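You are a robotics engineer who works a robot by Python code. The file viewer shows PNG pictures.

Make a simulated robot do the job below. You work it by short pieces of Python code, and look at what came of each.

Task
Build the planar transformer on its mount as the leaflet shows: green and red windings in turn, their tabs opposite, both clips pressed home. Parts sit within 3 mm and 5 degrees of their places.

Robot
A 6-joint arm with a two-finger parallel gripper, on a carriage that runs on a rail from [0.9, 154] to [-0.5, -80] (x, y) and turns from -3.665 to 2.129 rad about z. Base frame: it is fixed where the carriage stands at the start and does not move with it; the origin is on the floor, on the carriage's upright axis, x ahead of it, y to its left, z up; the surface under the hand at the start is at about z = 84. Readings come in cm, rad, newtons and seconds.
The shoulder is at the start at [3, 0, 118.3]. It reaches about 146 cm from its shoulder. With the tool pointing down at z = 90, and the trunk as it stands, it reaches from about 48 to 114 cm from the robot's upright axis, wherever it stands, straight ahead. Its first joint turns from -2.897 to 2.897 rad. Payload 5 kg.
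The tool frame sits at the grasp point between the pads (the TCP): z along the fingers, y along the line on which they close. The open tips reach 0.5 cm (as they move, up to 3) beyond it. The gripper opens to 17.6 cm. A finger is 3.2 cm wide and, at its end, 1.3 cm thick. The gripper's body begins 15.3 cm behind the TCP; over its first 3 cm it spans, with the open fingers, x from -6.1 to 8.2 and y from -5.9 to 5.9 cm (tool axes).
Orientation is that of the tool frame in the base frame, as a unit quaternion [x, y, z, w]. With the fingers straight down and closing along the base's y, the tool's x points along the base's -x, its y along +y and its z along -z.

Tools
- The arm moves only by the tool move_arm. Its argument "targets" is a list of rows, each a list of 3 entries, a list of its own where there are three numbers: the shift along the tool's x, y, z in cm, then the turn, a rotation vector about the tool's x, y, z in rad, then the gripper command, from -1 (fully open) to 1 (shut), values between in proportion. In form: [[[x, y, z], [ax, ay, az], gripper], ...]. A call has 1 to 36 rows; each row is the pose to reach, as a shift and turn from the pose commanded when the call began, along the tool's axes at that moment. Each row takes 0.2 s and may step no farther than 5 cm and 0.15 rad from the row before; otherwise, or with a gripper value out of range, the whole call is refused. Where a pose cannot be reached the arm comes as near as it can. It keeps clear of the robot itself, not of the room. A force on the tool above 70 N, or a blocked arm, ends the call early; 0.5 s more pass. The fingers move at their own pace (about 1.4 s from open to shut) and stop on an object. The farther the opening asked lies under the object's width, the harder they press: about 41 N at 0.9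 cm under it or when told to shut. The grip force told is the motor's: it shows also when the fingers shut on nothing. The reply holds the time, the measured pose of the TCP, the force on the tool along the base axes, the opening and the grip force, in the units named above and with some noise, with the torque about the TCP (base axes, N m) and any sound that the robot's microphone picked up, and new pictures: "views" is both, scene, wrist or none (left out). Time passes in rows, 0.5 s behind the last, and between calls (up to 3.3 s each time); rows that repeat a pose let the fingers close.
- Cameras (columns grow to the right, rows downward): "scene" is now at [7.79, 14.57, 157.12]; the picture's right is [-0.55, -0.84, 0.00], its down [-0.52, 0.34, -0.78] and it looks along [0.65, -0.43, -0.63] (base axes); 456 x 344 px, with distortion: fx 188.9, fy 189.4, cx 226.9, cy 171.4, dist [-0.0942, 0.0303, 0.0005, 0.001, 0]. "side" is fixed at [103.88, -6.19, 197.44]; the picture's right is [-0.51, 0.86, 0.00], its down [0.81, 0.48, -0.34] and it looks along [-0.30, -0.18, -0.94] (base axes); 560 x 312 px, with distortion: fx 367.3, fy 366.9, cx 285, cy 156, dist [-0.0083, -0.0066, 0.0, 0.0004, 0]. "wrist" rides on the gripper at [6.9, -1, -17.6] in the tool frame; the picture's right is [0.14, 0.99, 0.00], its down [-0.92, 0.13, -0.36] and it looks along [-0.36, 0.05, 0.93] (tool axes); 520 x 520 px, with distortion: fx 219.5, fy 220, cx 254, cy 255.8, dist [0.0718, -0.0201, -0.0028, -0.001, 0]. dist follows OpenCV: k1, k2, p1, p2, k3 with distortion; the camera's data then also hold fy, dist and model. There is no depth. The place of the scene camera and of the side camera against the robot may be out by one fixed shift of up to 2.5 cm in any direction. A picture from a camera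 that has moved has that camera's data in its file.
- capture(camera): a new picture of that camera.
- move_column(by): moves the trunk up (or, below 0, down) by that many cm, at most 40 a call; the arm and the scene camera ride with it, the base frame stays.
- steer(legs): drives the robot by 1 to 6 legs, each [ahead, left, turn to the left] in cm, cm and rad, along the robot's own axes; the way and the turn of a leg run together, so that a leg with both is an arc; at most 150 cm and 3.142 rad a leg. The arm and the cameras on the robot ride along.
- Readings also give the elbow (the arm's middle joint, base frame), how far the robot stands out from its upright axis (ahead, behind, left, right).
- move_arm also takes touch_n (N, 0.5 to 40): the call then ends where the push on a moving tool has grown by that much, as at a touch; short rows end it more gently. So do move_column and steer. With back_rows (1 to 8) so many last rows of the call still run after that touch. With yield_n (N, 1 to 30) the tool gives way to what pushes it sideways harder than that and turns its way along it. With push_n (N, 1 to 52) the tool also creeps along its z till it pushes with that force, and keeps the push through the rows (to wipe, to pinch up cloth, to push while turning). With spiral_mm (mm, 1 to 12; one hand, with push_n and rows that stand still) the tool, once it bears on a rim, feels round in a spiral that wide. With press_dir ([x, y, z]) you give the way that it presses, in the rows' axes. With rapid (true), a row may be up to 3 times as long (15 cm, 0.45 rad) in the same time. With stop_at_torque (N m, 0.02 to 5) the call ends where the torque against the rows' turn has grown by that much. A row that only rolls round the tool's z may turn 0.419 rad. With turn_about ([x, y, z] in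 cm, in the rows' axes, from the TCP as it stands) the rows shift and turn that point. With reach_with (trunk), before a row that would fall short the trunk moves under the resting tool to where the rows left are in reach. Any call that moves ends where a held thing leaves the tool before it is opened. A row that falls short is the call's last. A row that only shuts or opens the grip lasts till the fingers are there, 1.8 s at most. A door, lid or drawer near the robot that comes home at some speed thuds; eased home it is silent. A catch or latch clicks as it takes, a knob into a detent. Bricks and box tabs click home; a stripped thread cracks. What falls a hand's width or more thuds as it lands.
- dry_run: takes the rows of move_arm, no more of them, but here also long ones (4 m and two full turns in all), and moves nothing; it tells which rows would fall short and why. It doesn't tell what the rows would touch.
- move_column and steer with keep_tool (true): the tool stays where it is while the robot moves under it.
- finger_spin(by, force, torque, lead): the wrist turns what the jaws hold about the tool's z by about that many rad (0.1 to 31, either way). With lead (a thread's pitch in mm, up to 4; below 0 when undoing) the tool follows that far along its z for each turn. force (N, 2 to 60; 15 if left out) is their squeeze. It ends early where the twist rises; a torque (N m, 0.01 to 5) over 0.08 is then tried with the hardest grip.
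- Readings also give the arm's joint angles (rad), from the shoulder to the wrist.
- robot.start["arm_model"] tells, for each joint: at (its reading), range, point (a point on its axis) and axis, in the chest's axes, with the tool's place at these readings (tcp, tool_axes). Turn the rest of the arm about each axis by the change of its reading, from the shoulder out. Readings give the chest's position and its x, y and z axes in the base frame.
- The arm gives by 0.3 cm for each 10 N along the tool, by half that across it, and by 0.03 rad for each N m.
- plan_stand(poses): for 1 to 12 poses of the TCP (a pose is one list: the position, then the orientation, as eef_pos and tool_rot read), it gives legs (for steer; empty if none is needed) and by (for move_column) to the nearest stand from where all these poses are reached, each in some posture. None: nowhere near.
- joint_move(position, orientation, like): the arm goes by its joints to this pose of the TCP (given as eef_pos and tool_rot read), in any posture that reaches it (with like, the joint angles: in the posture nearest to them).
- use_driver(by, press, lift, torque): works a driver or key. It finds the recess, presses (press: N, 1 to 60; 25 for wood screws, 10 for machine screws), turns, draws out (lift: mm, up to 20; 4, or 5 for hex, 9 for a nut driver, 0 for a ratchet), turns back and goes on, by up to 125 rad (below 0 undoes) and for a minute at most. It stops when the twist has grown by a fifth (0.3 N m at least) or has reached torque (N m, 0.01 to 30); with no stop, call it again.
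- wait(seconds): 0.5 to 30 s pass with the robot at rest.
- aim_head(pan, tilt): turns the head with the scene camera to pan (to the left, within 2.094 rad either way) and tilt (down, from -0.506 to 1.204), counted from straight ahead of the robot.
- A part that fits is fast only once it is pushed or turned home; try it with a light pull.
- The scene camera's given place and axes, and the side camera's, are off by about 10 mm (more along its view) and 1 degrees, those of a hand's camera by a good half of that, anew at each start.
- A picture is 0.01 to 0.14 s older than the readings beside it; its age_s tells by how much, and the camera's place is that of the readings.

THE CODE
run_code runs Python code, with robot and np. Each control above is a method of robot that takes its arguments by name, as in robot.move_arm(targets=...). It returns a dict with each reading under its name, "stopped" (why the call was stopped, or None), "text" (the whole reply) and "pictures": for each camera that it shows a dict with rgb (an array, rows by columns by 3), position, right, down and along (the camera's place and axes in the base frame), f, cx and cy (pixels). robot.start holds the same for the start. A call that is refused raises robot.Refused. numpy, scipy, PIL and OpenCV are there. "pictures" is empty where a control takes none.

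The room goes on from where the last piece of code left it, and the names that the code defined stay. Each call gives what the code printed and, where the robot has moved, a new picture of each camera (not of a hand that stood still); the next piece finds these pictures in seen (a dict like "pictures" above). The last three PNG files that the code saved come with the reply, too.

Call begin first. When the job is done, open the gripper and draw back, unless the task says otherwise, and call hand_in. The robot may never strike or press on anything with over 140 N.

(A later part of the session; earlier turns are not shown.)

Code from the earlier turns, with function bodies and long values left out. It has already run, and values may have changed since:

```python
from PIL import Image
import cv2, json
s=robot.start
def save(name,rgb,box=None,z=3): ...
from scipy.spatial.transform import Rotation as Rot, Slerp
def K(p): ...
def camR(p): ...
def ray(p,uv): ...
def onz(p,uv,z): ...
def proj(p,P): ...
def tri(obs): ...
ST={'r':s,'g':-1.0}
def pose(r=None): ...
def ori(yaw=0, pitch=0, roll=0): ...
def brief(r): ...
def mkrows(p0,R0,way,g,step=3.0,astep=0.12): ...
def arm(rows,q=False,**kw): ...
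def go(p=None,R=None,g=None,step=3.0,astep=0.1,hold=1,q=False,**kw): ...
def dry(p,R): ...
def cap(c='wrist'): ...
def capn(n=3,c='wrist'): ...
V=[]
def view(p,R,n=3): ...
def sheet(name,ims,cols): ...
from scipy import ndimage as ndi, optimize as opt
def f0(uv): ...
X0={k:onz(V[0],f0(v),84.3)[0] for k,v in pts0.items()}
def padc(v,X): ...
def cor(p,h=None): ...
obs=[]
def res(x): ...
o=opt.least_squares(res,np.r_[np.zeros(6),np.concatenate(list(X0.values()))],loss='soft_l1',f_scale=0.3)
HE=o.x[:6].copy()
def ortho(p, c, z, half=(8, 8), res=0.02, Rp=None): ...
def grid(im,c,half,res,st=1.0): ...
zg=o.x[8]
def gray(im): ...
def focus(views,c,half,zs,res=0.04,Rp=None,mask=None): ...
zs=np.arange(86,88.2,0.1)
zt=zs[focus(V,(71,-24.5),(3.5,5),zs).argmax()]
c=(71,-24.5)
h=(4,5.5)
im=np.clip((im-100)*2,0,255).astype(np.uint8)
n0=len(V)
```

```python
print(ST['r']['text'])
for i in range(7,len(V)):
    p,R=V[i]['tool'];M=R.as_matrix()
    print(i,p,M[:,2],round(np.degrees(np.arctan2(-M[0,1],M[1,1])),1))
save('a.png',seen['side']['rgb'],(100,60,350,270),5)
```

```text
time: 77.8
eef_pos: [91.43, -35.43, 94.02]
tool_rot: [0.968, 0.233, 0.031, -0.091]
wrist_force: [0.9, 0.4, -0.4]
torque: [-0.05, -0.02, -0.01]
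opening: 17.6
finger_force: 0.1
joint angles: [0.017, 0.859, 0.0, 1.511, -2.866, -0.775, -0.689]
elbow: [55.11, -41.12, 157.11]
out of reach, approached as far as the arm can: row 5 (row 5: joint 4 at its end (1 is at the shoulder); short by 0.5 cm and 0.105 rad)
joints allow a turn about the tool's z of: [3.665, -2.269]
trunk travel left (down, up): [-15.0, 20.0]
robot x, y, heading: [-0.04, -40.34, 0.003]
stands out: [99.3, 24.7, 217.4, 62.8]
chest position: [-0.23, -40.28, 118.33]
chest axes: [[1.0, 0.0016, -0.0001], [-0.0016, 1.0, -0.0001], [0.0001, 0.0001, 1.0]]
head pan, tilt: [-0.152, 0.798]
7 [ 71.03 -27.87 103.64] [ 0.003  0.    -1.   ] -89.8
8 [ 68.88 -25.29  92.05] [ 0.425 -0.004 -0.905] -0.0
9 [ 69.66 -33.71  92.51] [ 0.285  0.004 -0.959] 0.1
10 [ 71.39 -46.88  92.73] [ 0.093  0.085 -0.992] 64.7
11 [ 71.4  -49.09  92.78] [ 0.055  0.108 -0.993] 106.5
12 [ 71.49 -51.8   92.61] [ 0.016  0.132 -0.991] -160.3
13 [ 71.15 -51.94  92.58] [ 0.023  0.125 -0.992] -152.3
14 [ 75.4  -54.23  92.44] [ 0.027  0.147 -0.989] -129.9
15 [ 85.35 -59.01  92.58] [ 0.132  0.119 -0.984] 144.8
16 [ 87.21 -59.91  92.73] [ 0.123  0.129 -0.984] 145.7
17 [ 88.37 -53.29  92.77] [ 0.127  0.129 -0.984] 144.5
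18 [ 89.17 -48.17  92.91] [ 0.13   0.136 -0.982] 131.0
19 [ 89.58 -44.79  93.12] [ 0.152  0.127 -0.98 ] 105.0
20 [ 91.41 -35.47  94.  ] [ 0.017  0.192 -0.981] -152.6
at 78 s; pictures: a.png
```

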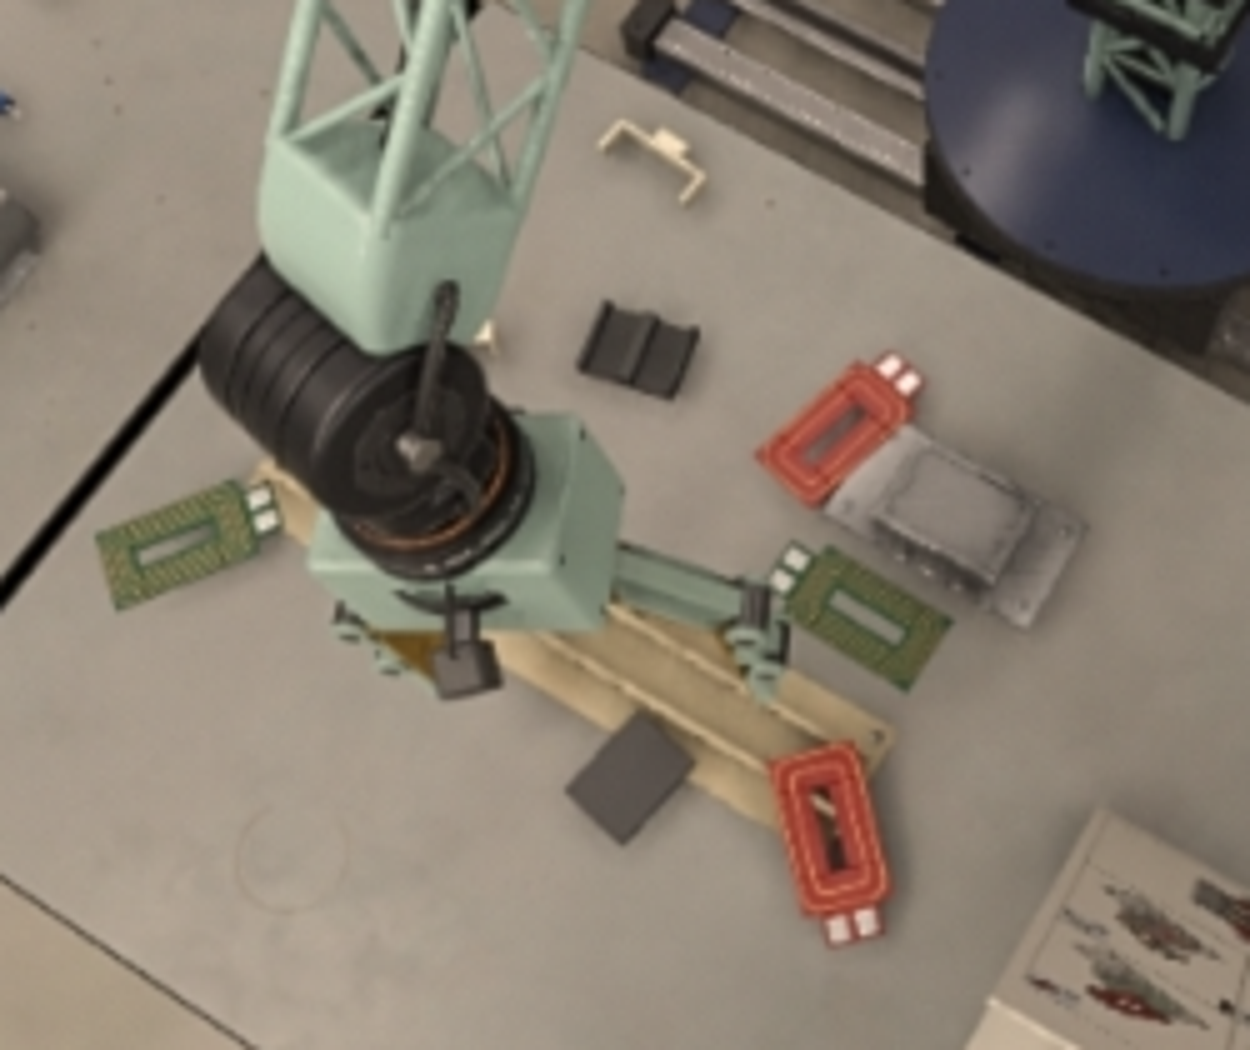

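```python
class Halt(Exception): pass
def arm(rows,q=False,check=True,**kw):
    if check:
        d=robot.dry_run(targets=rows)
        if 'every row is in reach' not in d['text']: print(d['text']); raise Halt('dry run')
    r=robot.move_arm(targets=rows,**kw);ST['r']=r;ST['g']=rows[-1][2]
    if not q or r['stopped']: brief(r)
    extra=[l for l in r['text'].split('\n') if not l.startswith(('time','eef_pos','tool_rot','wrist_force','torque','opening','finger_force','joint angles','elbow','joints allow','trunk travel','robot x','stands out','chest','head pan'))]
    if extra and (not q or any('mean' not in l for l in extra)): print('  !',extra)
    if 'out of reach' in r['text']: raise Halt('short')
    if abs(r['joint angles'][4])>1.8: print('  WRIST',r['joint angles'])
    return r
p,R=pose()
rows=mkrows(p,R,[(p+[0,0,22],R)],-1)
print(robot.dry_run(targets=rows)['text'])
rows=mkrows(p,R,[(p+[0,-3,22],R)],-1)
print(robot.dry_run(targets=rows)['text'])
```

```text
would fall short: row 7, 8 (row 7: joint 4 at its end (1 is at the shoulder); short by 1.0 cm and 0.052 rad; another posture of the arm reaches the last pose; with reach_with the robot looks for a place from which the rows are in reach)
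would fall short: row 7, 8 (row 7: joint 4 at its end (1 is at the shoulder); short by 1.0 cm and 0.052 rad; another posture of the arm reaches the last pose; with reach_with the robot looks for a place from which the rows are in reach)
at 78 s; pictures: scene, wrist, side
```

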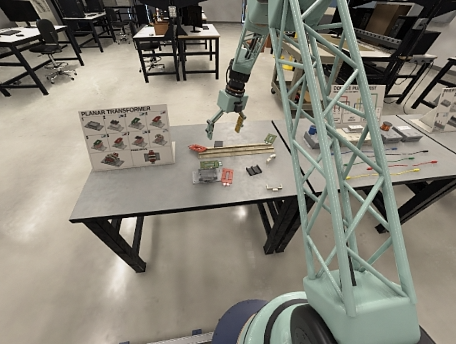

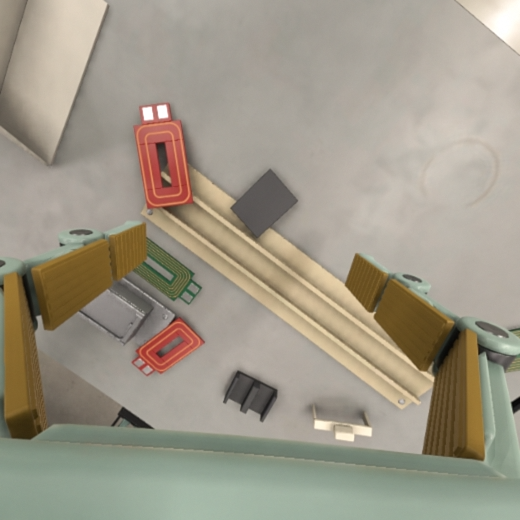

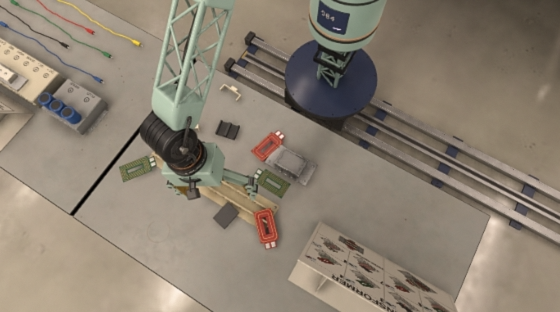

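```python
AM=s['arm_model']
def fk(q,r=None):
    r=r or ST['r']
    p=np.array(AM['tcp']);R=Rot.from_matrix(np.array(AM['tool_axes']).T)
    for i in range(6,-1,-1):
        a=np.array(AM['axis'][i]);
        if np.linalg.norm(a)<.5: continue
        Q=Rot.from_rotvec(a/np.linalg.norm(a)*(q[i]-AM['at'][i]));c=np.array(AM['point'][i])
        p=c+Q.apply(p-c);R=Q*R
    C=Rot.from_matrix(np.array(r['chest axes']).T)
    return np.array(r['chest position'])+C.apply(p),C*R
def ik(p,R,q0=None,dz=0):
    q0=np.array(ST['r']['joint angles'] if q0 is None else q0,float);idx=[0,1,3,4,5,6]
    def f(x):
        q=q0.copy();q[idx]=x;a,b=fk(q)
        return np.r_[(a+[0,0,dz]-p)/30,(R.inv()*b).as_rotvec()]
    o=opt.least_squares(f,q0[idx],method='lm');q=q0.copy();q[idx]=o.x
    return q,np.abs(o.fun).max()
print(fk(ST['r']['joint angles'])[0],pose()[0])
QN=[0,0.4,0,2.0,0,0.75,0]
for dz in(0,-15):
    for p in([71,-25,87],[58,-54,87],[97,-66,87],[92,-21,87],[71,-25,100]):
        print(dz,p,ik(np.array(p),ori(0),QN,dz))
r=robot.move_column(by=20);ST['r']=r;brief(r)
r=robot.joint_move(position=[78,-42,122],orientation=ori(0).as_quat().tolist(),like=QN);ST['r']=r;print(r['text'])
```

```text
[ 91.531 -35.306  94.075] [ 91.43 -35.43  94.02]
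0 [71, -25, 87] (array([-0.219,  0.762,  0.   ,  1.995,  0.   ,  0.385,  0.22 ]), np.float64(4.736951571734001e-16))
0 [58, -54, 87] (array([ 0.245,  0.683,  0.   ,  2.288,  0.001,  0.171, -0.244]), np.float64(4.736951571734001e-16))
0 [97, -66, 87] (array([ 0.268,  1.049,  0.   ,  1.213,  0.   ,  0.88 , -0.267]), np.float64(9.473903143468002e-16))
0 [92, -21, 87] (array([-0.211,  0.964,  0.   ,  1.428,  0.   ,  0.75 ,  0.213]), np.float64(4.736951571734001e-16))
0 [71, -25, 100] (array([-0.219,  0.59 ,  0.   ,  1.958,  0.   ,  0.593,  0.22 ]), np.float64(6.700369425960416e-17))
-15 [71, -25, 87] (array([-0.219,  0.566,  0.   ,  1.948,  0.   ,  0.628,  0.22 ]), np.float64(9.473903143468002e-16))
-15 [58, -54, 87] (array([ 0.245,  0.438,  0.   ,  2.235,  0.   ,  0.469, -0.244]), np.float64(7.105427357601002e-16))
-15 [97, -66, 87] (array([ 0.268,  0.919,  0.   ,  1.159,  0.   ,  1.064, -0.267]), np.float64(9.473903143468002e-16))
-15 [92, -21, 87] (array([-0.211,  0.821,  0.   ,  1.379,  0.   ,  0.942,  0.213]), np.float64(4.736951571734001e-16))
-15 [71, -25, 100] (array([-0.219,  0.431,  0.   ,  1.847,  0.   ,  0.863,  0.22 ]), np.float64(4.736951571734001e-16))
t 81.3 pos [91.36, -35.41, 113.99] z [ 0.017  0.192 -0.981] yaw -152.6 F [-0.2, 0.3, 0.1] T [0.01, 0.0, 0.0] open 17.6 ff 0.1 stop None {}
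time: 88.2
eef_pos: [77.89, -42.05, 122.07]
tool_rot: [0.001, 1.0, 0.001, 0.001]
wrist_force: [0.2, 0.4, 0.0]
torque: [-0.01, -0.04, -0.03]
opening: 17.6
finger_force: 0.0
joint angles: [0.026, 0.62, 0.0, 1.82, 0.002, 0.702, -0.024]
elbow: [43.85, -41.58, 188.56]
trunk travel left (down, up): [-35.0, 0.0]
robot x, y, heading: [-0.04, -40.34, 0.003]
stands out: [84.3, 24.7, 217.4, 62.8]
chest position: [-0.21, -40.17, 138.15]
chest axes: [[1.0, 0.0016, 0.0002], [-0.0016, 1.0, 0.0], [-0.0002, 0.0, 1.0]]
head pan, tilt: [-0.152, 0.798]
at 88 s; pictures: scene, wrist, side
```

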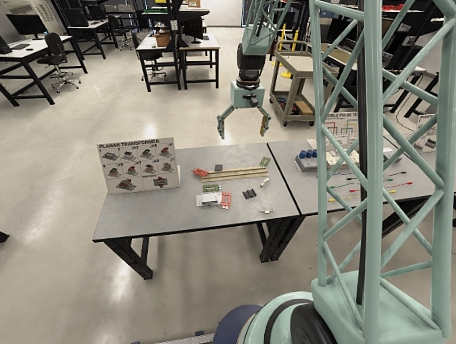

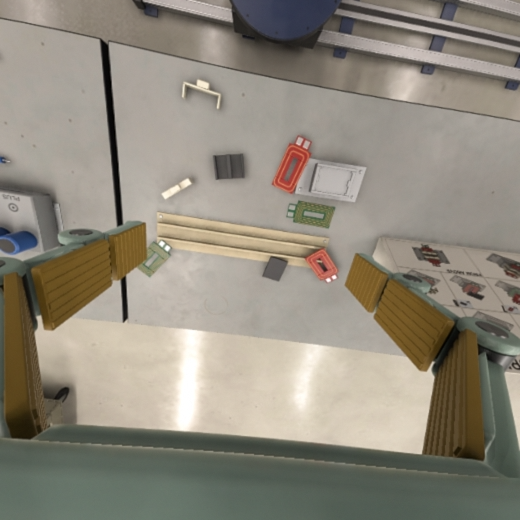

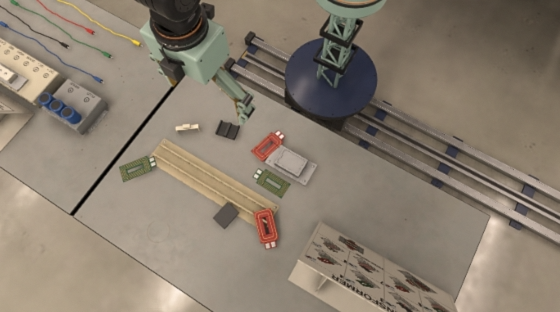

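```python
r=robot.move_column(by=-33,keep_tool=True);ST['r']=r;brief(r);print(r['chest position'],r['joint angles'])
def yawof(R):
    M=R.as_matrix();return np.degrees(np.arctan2(-M[0,1],M[1,1]))
def checkrows(rows):
    p0,R0=pose();q=np.array(ST['r']['joint angles'])
    for k,(a,b,g) in enumerate(rows):
        if k and rows[k-1][:2]==[a,b]: continue
        q2,e=ik(p0+R0.apply(a),R0*Rot.from_rotvec(b),q)
        if e>1e-3 or q2[5]<0.2 or q2[5]>1.95 or abs(q2[4])>1.9 or abs(q2[6])>2.97 or q2[3]>2.5 or np.abs(q2-q).max()>0.4:
            print('bad row',k,q2,e);raise Halt('ik')
        q=q2
    return q
def go(p=None,R=None,g=None,step=3.0,astep=0.1,hold=1,q=False,fine=0,via=(),**kw):
    g=ST['g'] if g is None else g
    p0,R0=pose()
    p=p0 if p is None else np.asarray(p,float); R=R0 if R is None else R
    way=list(via)+[(p,R)]
    y0,y1=yawof(R0),yawof(R)
    if not via and abs(y1-y0)>120:
        qa=ST['r']['joint angles']
        # unwrap the start yaw by the last joint
        est=np.degrees(-qa[6]-qa[0]-qa[4]*np.cos(qa[5]));y0=y0+360*round((est-y0)/360)
        if abs(y1-y0)>120: way=[((p0+p)/2,ori((y0+y1)/2))]+way
    allr=mkrows(p0,R0,way,g,step,astep);checkrows(allr)
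    P=[(p0+R0.apply(a),R0*Rot.from_rotvec(b)) for a,b,_ in allr]
    while P:
        n=len(P) if len(P)<=24 else 20
        ch,P=P[:n],P[n:]
        pa,Ra=pose()
        rows=[[Ra.inv().apply(a-pa).tolist(),(Ra.inv()*b).as_rotvec().tolist(),float(g)] for a,b in ch]
        r=arm(rows+([] if P else [rows[-1]]*hold),q=q or bool(P) or fine>0,**kw)
        if r['stopped']:
            if 'touch_n' not in kw: raise Halt(r['stopped'])
            return r
    for i in range(fine):
        pa,Ra=pose()
        if np.linalg.norm(pa-p)<0.025 and (Ra.inv()*R).magnitude()<0.003: break
        row=[Ra.inv().apply(p-pa).tolist(),(Ra.inv()*R).as_rotvec().tolist(),float(g)]
        r=arm([row,row],q=True,check=False)
    if fine and not q: brief(r)
    return r
def view(p=None,R=None,n=3):
    if p is not None: go(p,R,q=True,hold=2)
    r=robot.wait(seconds=0.5);ST['r']=r
    c=capn(n);c['tool']=pose(r);c['open']=r['opening'];V.append(c);return c
n1=len(V)
view([68,-54,96],ori(0))
view([68,-54,95],ori(80))
view([68,-54,95],ori(140))
view([68,-54,95],ori(-90))
for v in V[n1:]: print(v['tool'][0],yawof(v['tool'][1]))
sheet('a.png',[v['rgb'] for v in V[n1:]],2)
```

```text
t 93.5 pos [77.97, -41.99, 122.22] z [ 0.002  0.002 -1.   ] yaw -0.1 F [-0.5, -0.2, 0.0] T [-0.01, -0.08, 0.0] open 17.6 ff 0.0 stop None {}
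[-0.32, -40.3, 105.63] [0.024, 0.387, 0.0, 1.461, 0.002, 1.292, -0.023]
[ 67.95 -54.01  95.91] 0.11482035879717206
[ 67.99 -54.19  94.93] 80.02212439614753
[ 68.01 -53.8   95.  ] 140.0141809139578
[ 67.93 -54.04  95.16] -89.6758953503042
at 114 s; pictures: scene, wrist, side, a.png
```

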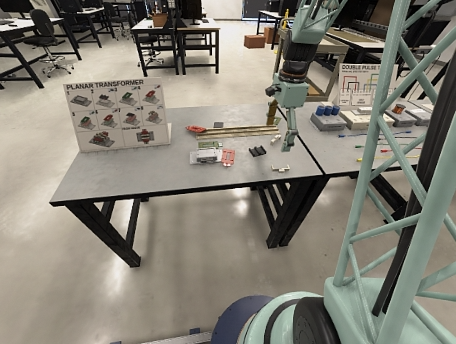

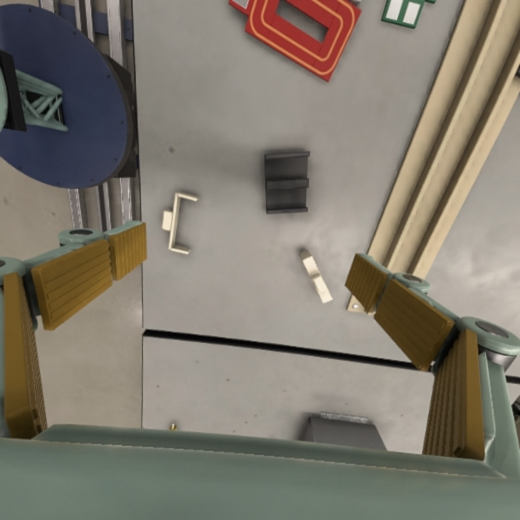

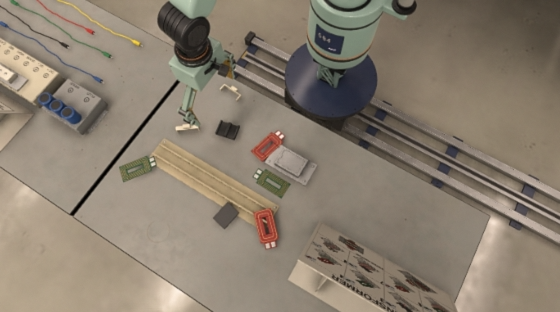

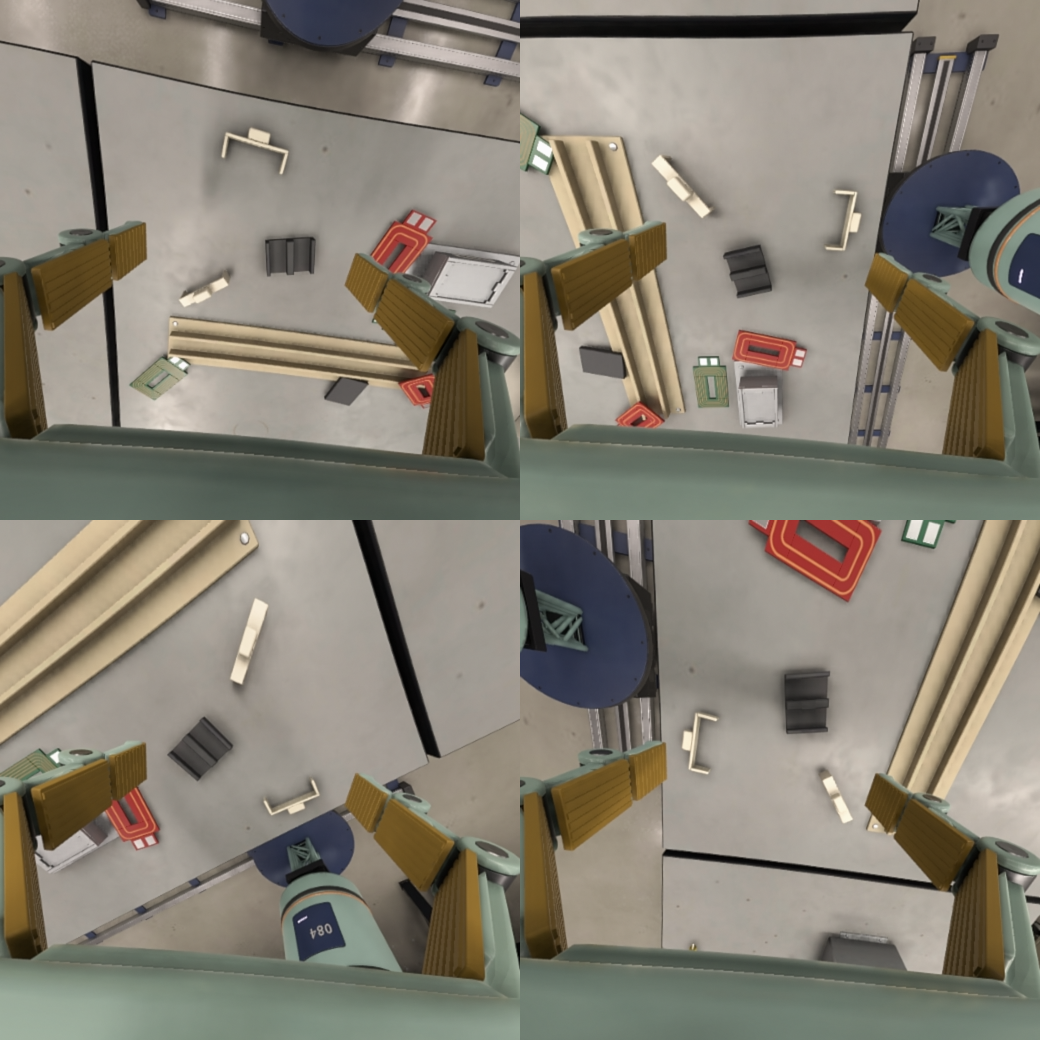

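```python
def show(name,views,c,z,h,res=0.012,gain=1,off=0,Rp=None,each=True):
    ims=[ortho(cor(v),c,z,h,res,Rp) for v in views]
    m=np.mean(ims,0)
    f=lambda m:grid(np.clip((m.astype(float)-off)*gain,0,255).astype(np.uint8),c,h,res)
    if each: sheet(name,[f(m)]+[f(i) for i in ims],3)
    else: Image.fromarray(f(m)).save(name)
VE=[V[i] for i in (21,22,23,24,10,11,12)]
zs=np.arange(84.2,86.5,0.1)
f=focus(VE,(71.5,-48.5),(4,4.5),zs);print(zs[f.argmax()],f)
show('a.png',VE[:5],(71.5,-48.5),85.6,(4,4.5),0.016,1.6)
VC=[V[i] for i in (21,22,23,24)]
f=focus(VC,(59,-54),(4,5),zs);print(zs[f.argmax()],f)
show('b.png',VC,(59,-54),zs[f.argmax()],(4,5),0.018)
zs=np.arange(85.5,89,0.1)
VD=[V[i] for i in (21,22,23,24,10,11,12,13,14)]
f=focus(VD,(78,-60),(5,5),zs);print(zs[f.argmax()],f)
show('c.png',VD[:8],(78,-60),zs[f.argmax()],(5,5),0.02)
```

```text
84.79999999999997 [0.407 0.423 0.437 0.449 0.458 0.463 0.465 0.463 0.457 0.449 0.439 0.426 0.411 0.394 0.376 0.358 0.34  0.322 0.307 0.294 0.281 0.269 0.258]
85.39999999999993 [0.246 0.268 0.297 0.335 0.382 0.439 0.505 0.576 0.648 0.716 0.772 0.811 0.826 0.814 0.778 0.721 0.653 0.579 0.505 0.434 0.371 0.319 0.277]
86.49999999999994 [0.242 0.253 0.268 0.288 0.313 0.342 0.374 0.406 0.433 0.451 0.458 0.452 0.436 0.412 0.385 0.357 0.331 0.308 0.289 0.273 0.259 0.246 0.233 0.22
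 0.206 0.192 0.178 0.164 0.152 0.141 0.131 0.123 0.117 0.113 0.112]
at 114 s; pictures: a.png, b.png, c.png
```

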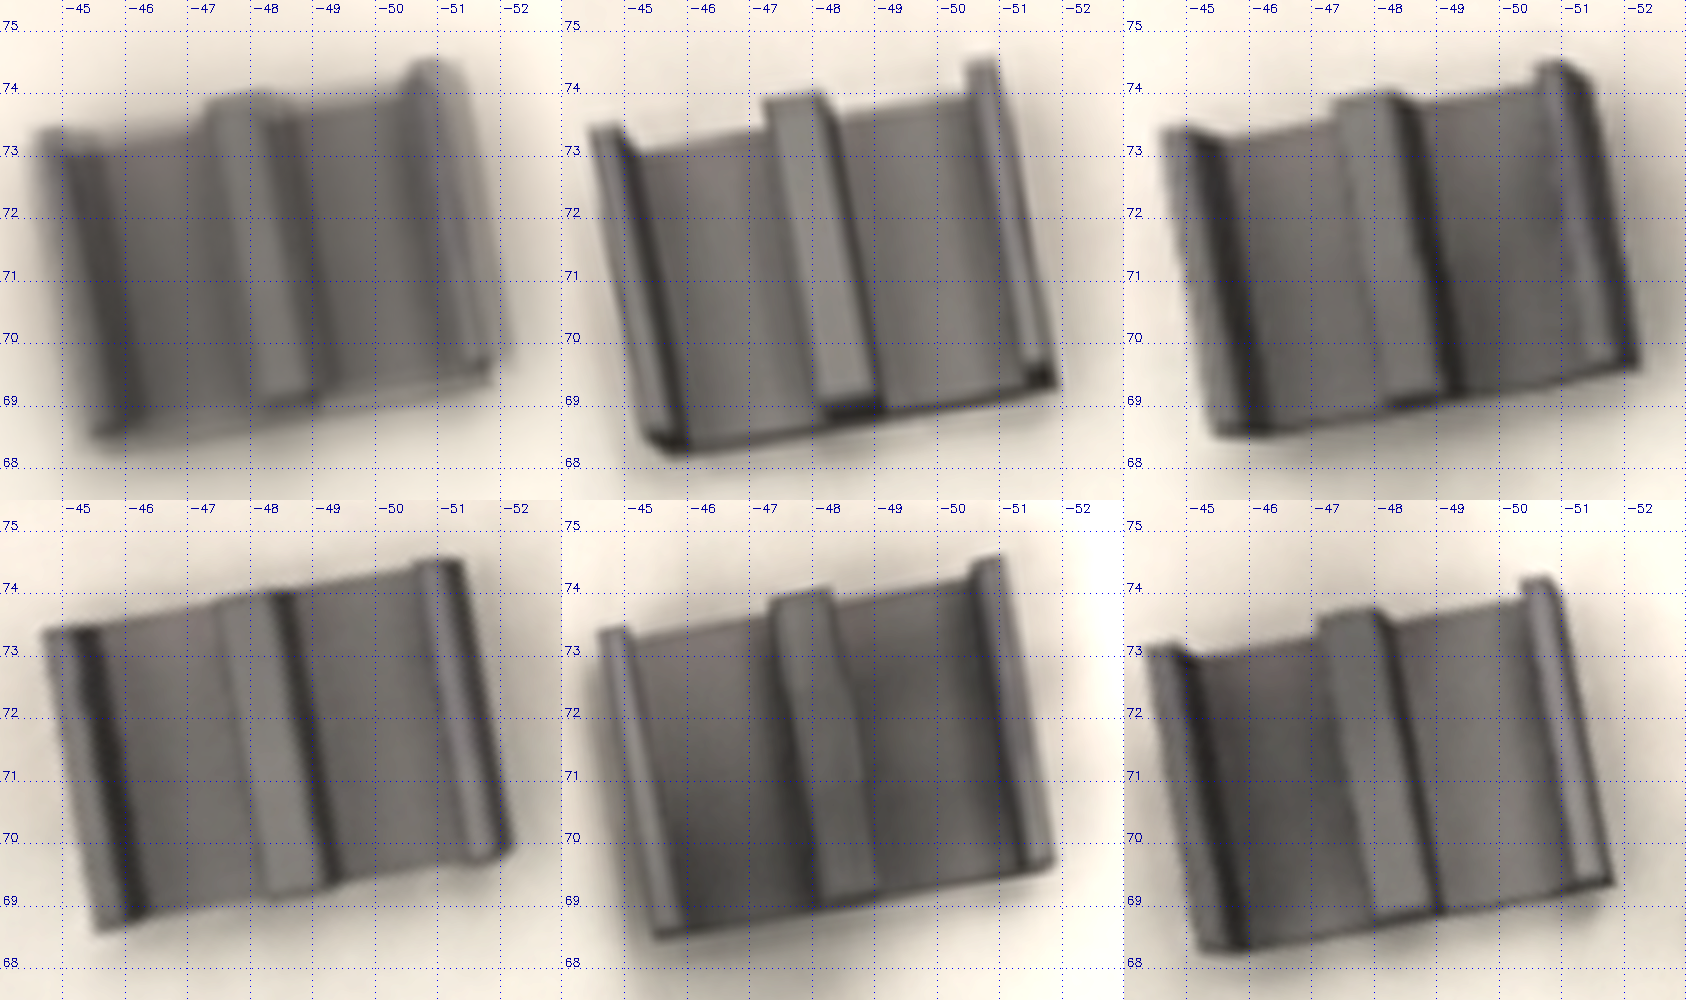

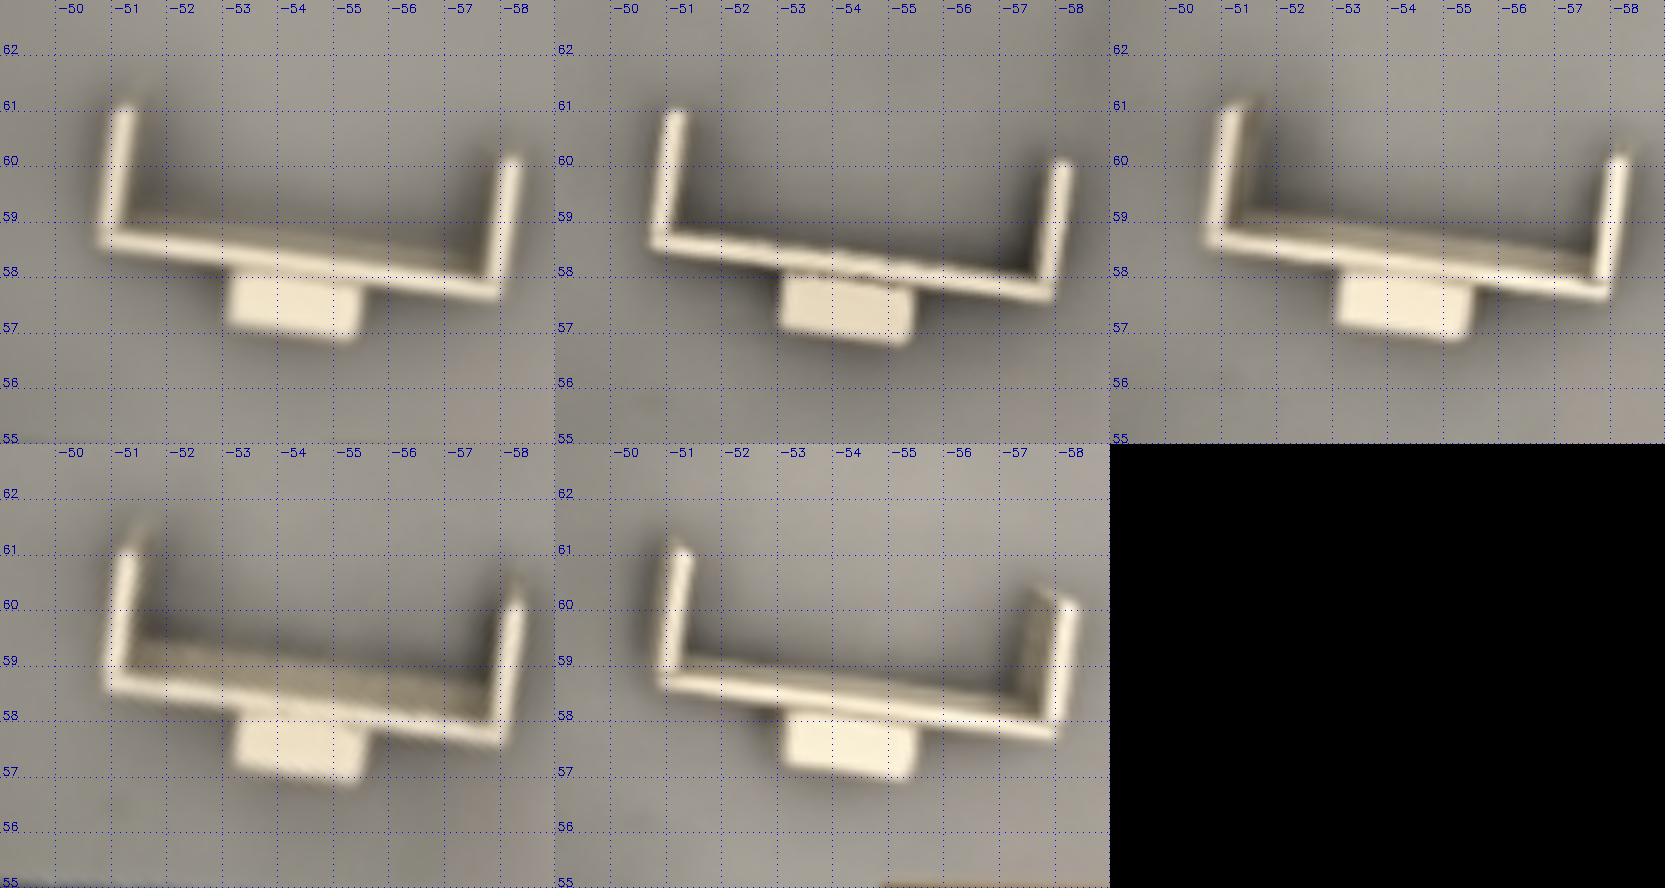

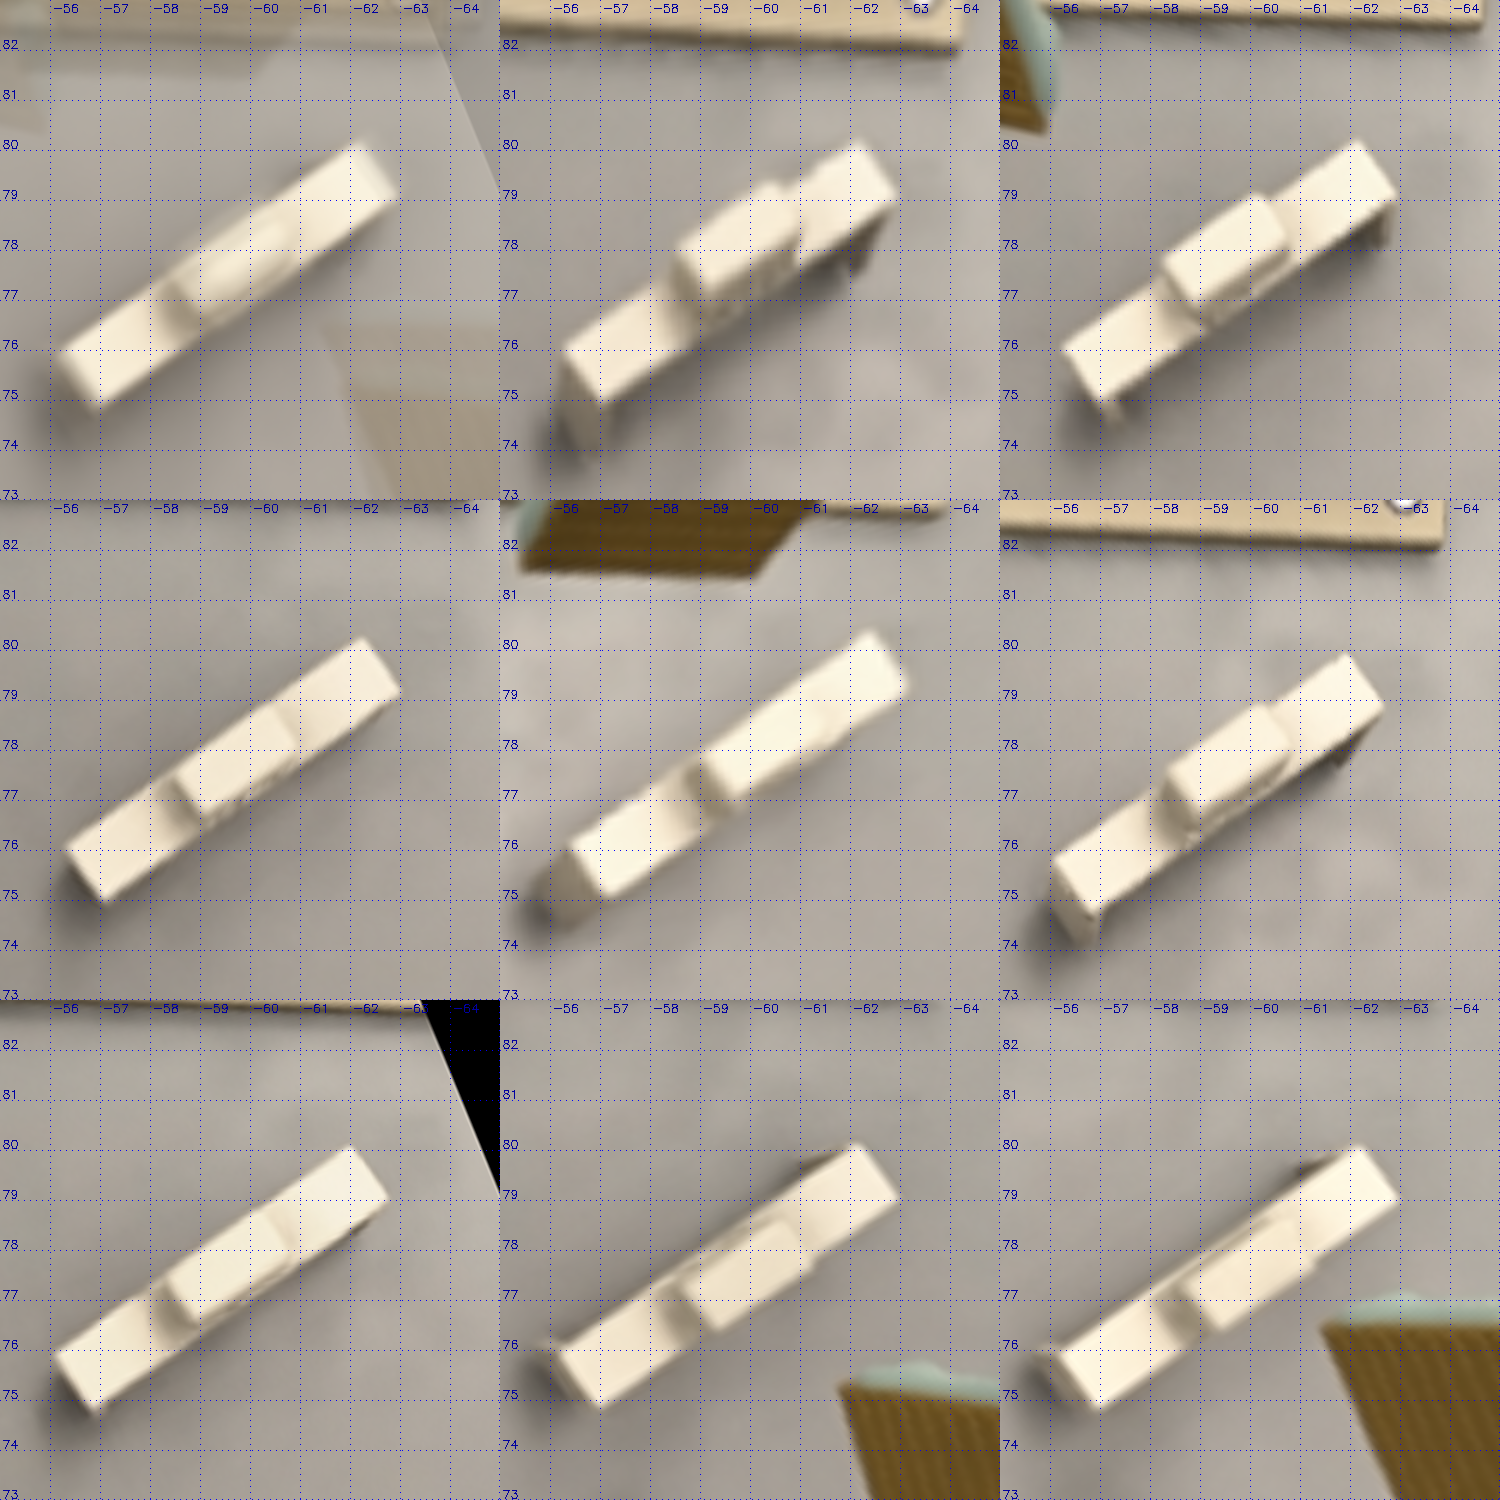

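```python
def G(w): return float(np.clip(1-2*w/17.6,-1,1))
def grip(w,q=False,n=1):
    return arm([[[0,0,0],[0,0,0],G(w)]]*n,q=q,check=False)
def rel(d,g=None,step=1.0,hold=0,rot=None,q=False,check=False,**kw):
    # shift in base axes, relative to the commanded pose
    p0,R0=pose();g=ST['g'] if g is None else g
    rows=mkrows(p0,R0,[(p0+np.array(d,float),R0 if rot is None else rot*R0)],g,step)
    return arm(rows+[rows[-1]]*hold,q=q,check=check,**kw)
def wait(t=0.5,q=False):
    r=robot.wait(seconds=t);ST['r']=r
    if not q: brief(r)
    return r
go([68,-30,98],ori(0),q=True)
go([68,-4,94],ori(0),q=True)
grip(12.5,n=2)
go([68,-4,88],ori(0),fine=2)
r=rel([0,0,-4],step=0.15,touch_n=3);print(r['text'])
wait(1)
```

```text
t 120.9 pos [68.02, -3.87, 93.87] z [-0.002  0.002 -1.   ] yaw -0.3 F [0.5, 0.5, -1.7] T [-0.03, 0.03, 0.01] open 12.43 ff 0.0 stop None {'mean force': [-0.18, -0.17, 0.16]}
  ! ['mean force: [-0.18, -0.17, 0.16]']
t 123.1 pos [68.03, -3.97, 87.82] z [ 0.006 -0.    -1.   ] yaw -0.3 F [0.9, -0.2, 0.3] T [-0.02, -0.03, -0.01] open 12.43 ff 0.0 stop None {}
t 126.2 pos [67.86, -4.25, 86.29] z [ 0.006 -0.    -1.   ] yaw -0.3 F [-0.1, 0.3, 0.6] T [-0.01, -0.01, 0.01] open 12.43 ff 0.0 stop stopped in row 13: the force on the tool changed by as much as was asked; the commanded pose now lies on the row's line, as far along as the tool got {}
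  ! ["stopped in row 13: the force on the tool changed by as much as was asked; the commanded pose now lies on the row's line, as far along as the tool got"]
time: 126.2
eef_pos: [67.86, -4.25, 86.29]
tool_rot: [0.003, 1.0, 0.0, 0.003]
wrist_force: [-0.1, 0.3, 0.6]
torque: [-0.01, -0.01, 0.01]
opening: 12.43
finger_force: 0.0
joint angles: [-0.506, 0.646, 0.0, 1.861, -0.005, 0.63, 0.518]
elbow: [40.22, -19.45, 154.81]
joints allow a turn about the tool's z of: [2.443, -3.491]
trunk travel left (down, up): [-2.2, 32.8]
robot x, y, heading: [-0.04, -40.34, 0.003]
stands out: [75.1, 24.7, 217.4, 62.8]
chest position: [-0.3, -40.31, 105.63]
chest axes: [[1.0, 0.0016, 0.0], [-0.0016, 1.0, 0.0], [0.0, 0.0, 1.0]]
head pan, tilt: [-0.152, 0.798]
stopped in row 13: the force on the tool changed by as much as was asked; the commanded pose now lies on the row's line, as far along as the tool got
t 127.2 pos [67.84, -4.03, 86.22] z [ 0.006 -0.    -1.   ] yaw -0.3 F [0.9, 0.3, -0.6] T [-0.05, 0.02, -0.03] open 12.43 ff 0.0 stop None {'mean force': [0.08, -0.2, 0.61]}
at 127 s; pictures: scene, wrist, side
```

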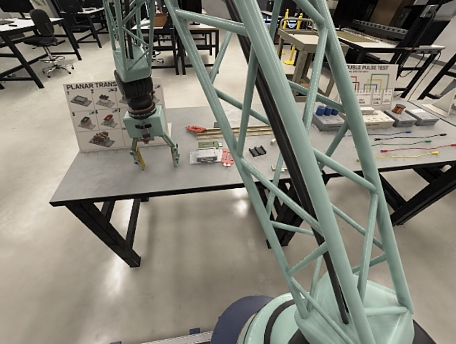

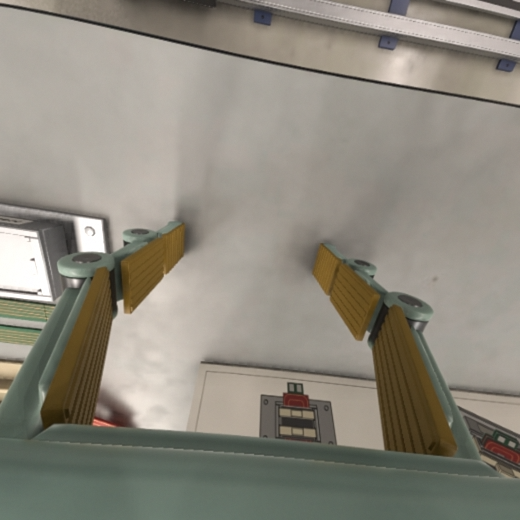

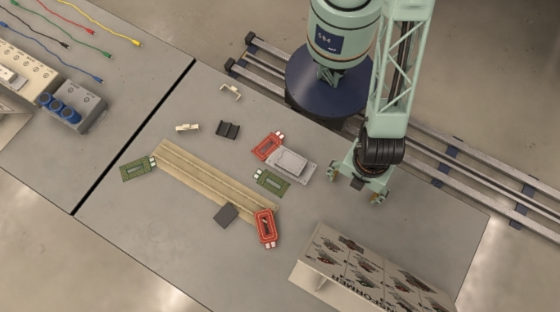

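```python
for i in range(3): wait(0.5)
for i in range(4):
    rel([0,0,-0.05],q=True,hold=1);wait(0.6)
for i in range(4):
    rel([0,0,0.1],q=True,hold=1);wait(0.6)
```

```text
t 127.7 pos [67.85, -4.04, 86.22] z [ 0.006 -0.    -1.   ] yaw -0.3 F [-0.8, -0.1, 0.4] T [0.0, -0.01, 0.0] open 12.43 ff 0.0 stop None {'mean force': [0.06, -0.01, 0.0]}
t 128.2 pos [67.85, -4.04, 86.22] z [ 0.006 -0.    -1.   ] yaw -0.3 F [-0.4, -0.3, -0.5] T [0.01, -0.02, 0.0] open 12.43 ff 0.0 stop None {'mean force': [-0.19, 0.25, 0.09]}
t 128.7 pos [67.85, -4.04, 86.22] z [ 0.006 -0.    -1.   ] yaw -0.3 F [-0.1, 0.6, -0.5] T [-0.01, 0.0, 0.0] open 12.43 ff 0.1 stop None {'mean force': [-0.28, -0.18, 0.29]}
t 129.7 pos [67.81, -4.1, 86.19] z [ 0.006 -0.    -1.   ] yaw -0.3 F [0.0, 1.9, 1.0] T [0.05, 0.04, 0.01] open 12.48 ff 0.5 stop None {'mean force': [0.85, 1.8, 2.34]}
t 130.8 pos [67.78, -4.09, 86.19] z [ 0.006 -0.    -1.   ] yaw -0.3 F [2.4, 0.5, 2.8] T [0.01, -0.01, 0.0] open 12.48 ff 0.1 stop None {'mean force': [1.98, 0.27, 2.63]}
t 131.9 pos [67.78, -4.09, 86.19] z [ 0.006 -0.    -1.   ] yaw -0.3 F [2.2, 0.1, 2.3] T [0.01, 0.03, -0.01] open 12.48 ff 0.0 stop None {'mean force': [2.47, 0.19, 2.86]}
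t 133.0 pos [67.78, -4.09, 86.18] z [ 0.004 -0.    -1.   ] yaw -0.3 F [-0.2, -0.5, 5.1] T [0.04, 0.08, 0.01] open 12.48 ff 0.3 stop None {'mean force': [0.44, 0.11, 5.24]}
t 134.1 pos [67.78, -4.07, 86.19] z [ 0.004 -0.    -1.   ] yaw -0.3 F [-0.2, -2.0, 2.6] T [0.0, 0.05, 0.0] open 12.48 ff 0.3 stop None {'mean force': [-0.25, -1.8, 3.16]}
t 135.3 pos [67.84, -3.92, 86.14] z [ 0.006 -0.    -1.   ] yaw -0.2 F [0.1, -0.3, 1.5] T [0.0, 0.03, 0.01] open 12.43 ff 0.1 stop None {'mean force': [-0.3, -0.02, 0.54]}
t 136.3 pos [67.83, -4.05, 86.2] z [ 0.006 -0.    -1.   ] yaw -0.2 F [1.3, -0.3, -0.3] T [0.01, -0.04, 0.01] open 12.43 ff 0.1 stop None {'mean force': [0.08, -0.15, 0.18]}
t 137.5 pos [67.91, -4.09, 86.28] z [ 0.006 -0.    -1.   ] yaw -0.2 F [-0.4, 0.2, 0.3] T [0.0, -0.04, 0.01] open 12.43 ff 0.1 stop None {'mean force': [-0.25, -0.28, 0.32]}
at 138 s; pictures: scene, wrist, side
```

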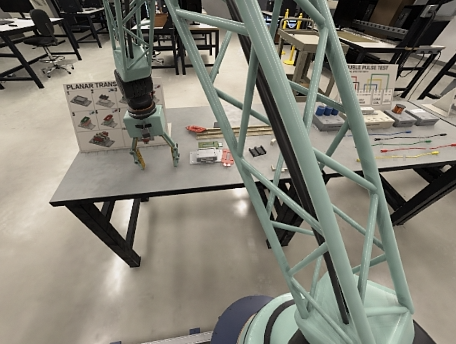

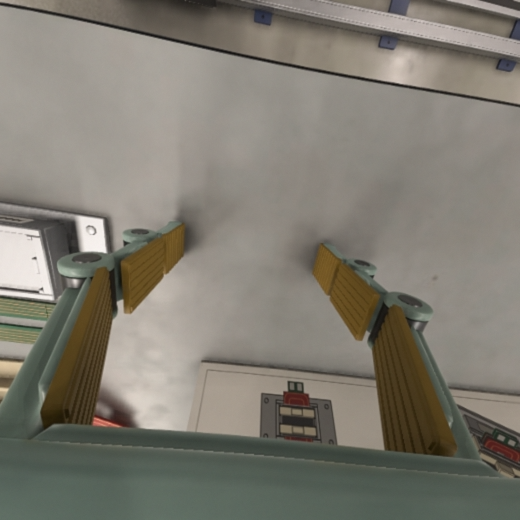

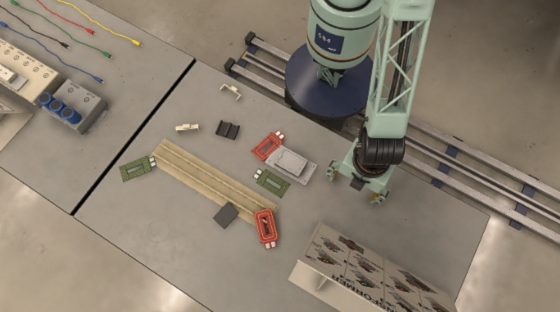

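```python
TIP={12.43:86.19}
FV={}
for w in (11.3,7.2,5.0,1.5):
    rel([0,0,1.5],q=True);grip(w,n=2,q=True)
    r=rel([0,0,-3],step=0.15,touch_n=4,q=True);r=wait(0.6)
    TIP[r['opening']]=r['eef_pos'][2];FV[r['opening']]=capn(2)
print(TIP)
rel([0,0,8],step=2,q=True);grip(17.6,n=2,q=True)
go([71,-25,94],ori(0),q=True,hold=2)
def shift(a,b):
    wm=np.eye(2,3,dtype=np.float32)
    cc,wm=cv2.findTransformECC(gray(a),gray(b),wm,cv2.MOTION_EUCLIDEAN,(3,100,1e-6),None,5)
    h,w=a.shape[:2];c=np.array([w/2,h/2]);return wm[:,:2]@c+wm[:,2]-c,np.degrees(np.arctan2(wm[1,0],wm[0,0]))
ref=None;cum=np.zeros(3)
for d in [(0,0,0),(0.1,0,0),(0.1,0,0),(0,0.1,0),(0,0.1,0),(0,0,-0.3),(0,0,-0.3),(-0.1,0,0),(0,-0.1,0),(0,0,0.6),(0,0,0),(0,0,0)]:
    rel(d,q=True,hold=1);cum+=d;v=view();V.pop()
    im=ortho(cor(v),(71,-24.5),87,(3.6,5),0.03)
    if ref is None: ref=im;p00=v['tool'][0]
    sh,a=shift(ref,im)
    print('cmd',cum,'read',v['tool'][0]-p00,'zax',v['tool'][1].as_matrix()[:2,2],'apparent mount shift xy',-sh[::-1]*0.03,round(a,2))
```

```text
t 142.1 pos [67.96, -3.99, 86.41] z [ 0.006 -0.    -1.   ] yaw -0.2 F [0.2, -1.0, 0.7] T [-0.01, -0.04, -0.02] open 11.22 ff 0.5 stop stopped in row 13: the force on the tool changed by as much as was asked; the commanded pose now lies on the row's line, as far along as the tool got {}
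  ! ["stopped in row 13: the force on the tool changed by as much as was asked; the commanded pose now lies on the row's line, as far along as the tool got"]
t 142.7 pos [67.96, -3.99, 86.41] z [ 0.006 -0.    -1.   ] yaw -0.2 F [-0.5, -0.1, 1.0] T [0.04, 0.01, -0.02] open 11.22 ff 0.1 stop None {'mean force': [-0.2, 0.11, 0.7]}
t 147.1 pos [67.86, -4.1, 86.9] z [ 0.006 -0.    -1.   ] yaw -0.3 F [0.3, -0.6, -0.1] T [-0.03, 0.03, 0.0] open 7.23 ff 0.0 stop stopped in row 9: the force on the tool changed by as much as was asked; the commanded pose now lies on the row's line, as far along as the tool got {}
  ! ["stopped in row 9: the force on the tool changed by as much as was asked; the commanded pose now lies on the row's line, as far along as the tool got"]
t 147.7 pos [67.86, -4.11, 86.89] z [ 0.006 -0.    -1.   ] yaw -0.3 F [-0.4, 0.0, 0.3] T [0.0, 0.05, 0.0] open 7.23 ff 0.1 stop None {'mean force': [0.0, 0.14, 0.16]}
t 152.4 pos [67.94, -3.91, 86.92] z [ 0.006 -0.    -1.   ] yaw -0.3 F [0.2, 0.1, -0.7] T [-0.01, 0.01, -0.04] open 4.98 ff 0.2 stop stopped in row 12: the force on the tool changed by as much as was asked; the commanded pose now lies on the row's line, as far along as the tool got {}
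  ! ["stopped in row 12: the force on the tool changed by as much as was asked; the commanded pose now lies on the row's line, as far along as the tool got"]
t 153.0 pos [67.91, -4.07, 86.97] z [ 0.006 -0.    -1.   ] yaw -0.3 F [0.3, 0.4, 1.2] T [-0.02, -0.03, -0.02] open 4.98 ff 0.1 stop None {'mean force': [-0.2, 0.01, 0.01]}
t 157.8 pos [67.79, -4.08, 86.81] z [ 0.006 -0.002 -1.   ] yaw -0.3 F [-0.5, -0.8, 0.1] T [0.0, 0.02, 0.02] open 1.44 ff 0.0 stop stopped in row 13: the force on the tool changed by as much as was asked; the commanded pose now lies on the row's line, as far along as the tool got {}
  ! ["stopped in row 13: the force on the tool changed by as much as was asked; the commanded pose now lies on the row's line, as far along as the tool got"]
t 158.4 pos [67.79, -4.08, 86.81] z [ 0.008 -0.002 -1.   ] yaw -0.3 F [0.3, 0.1, 0.3] T [-0.03, -0.03, 0.0] open 1.44 ff 0.0 stop None {'mean force': [-0.04, 0.0, 0.2]}
{12.43: 86.19, 11.22: 86.41, 7.23: 86.89, 4.98: 86.97, 1.44: 86.81}
cmd [0. 0. 0.] read [0. 0. 0.] zax [-0.002 -0.002] apparent mount shift xy [-0. -0.] 0.0
cmd [0.1 0.  0. ] read [0.11 0.03 0.19] zax [-0.002 -0.002] apparent mount shift xy [-0.098  0.055] 0.01
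cmd [0.2 0.  0. ] read [ 0.18  0.18 -0.02] zax [-0.002 -0.002] apparent mount shift xy [0.209 0.192] 0.15
cmd [0.2 0.1 0. ] read [0.37 0.22 0.03] zax [-0.002 -0.002] apparent mount shift xy [-0.097 -0.002] 0.02
cmd [0.2 0.2 0. ] read [0.37 0.22 0.03] zax [-0.002 -0.002] apparent mount shift xy [-0.096 -0.001] 0.03
cmd [ 0.2  0.2 -0.3] read [ 0.36  0.21 -0.06] zax [-0.002 -0.002] apparent mount shift xy [-0.03   0.064] 0.12
cmd [ 0.2  0.2 -0.6] read [ 0.3   0.27 -0.37] zax [-0.002 -0.002] apparent mount shift xy [0.013 0.062] 0.11
cmd [ 0.1  0.2 -0.6] read [ 0.15  0.18 -0.35] zax [-0.002 -0.002] apparent mount shift xy [ 0.097 -0.06 ] 0.06
cmd [ 0.1  0.1 -0.6] read [ 0.18  0.12 -0.34] zax [-0.002 -0.002] apparent mount shift xy [-0.155  0.147] -0.06
cmd [0.1 0.1 0. ] read [0.21 0.22 0.04] zax [-0.002 -0.002] apparent mount shift xy [-0.045  0.055] 0.13
cmd [0.1 0.1 0. ] read [0.21 0.22 0.04] zax [-0.002 -0.002] apparent mount shift xy [-0.048  0.055] 0.13
cmd [0.1 0.1 0. ] read [0.21 0.22 0.03] zax [-0.002 -0.002] apparent mount shift xy [-0.048  0.055] 0.14
at 176 s; pictures: scene, wrist, side
```

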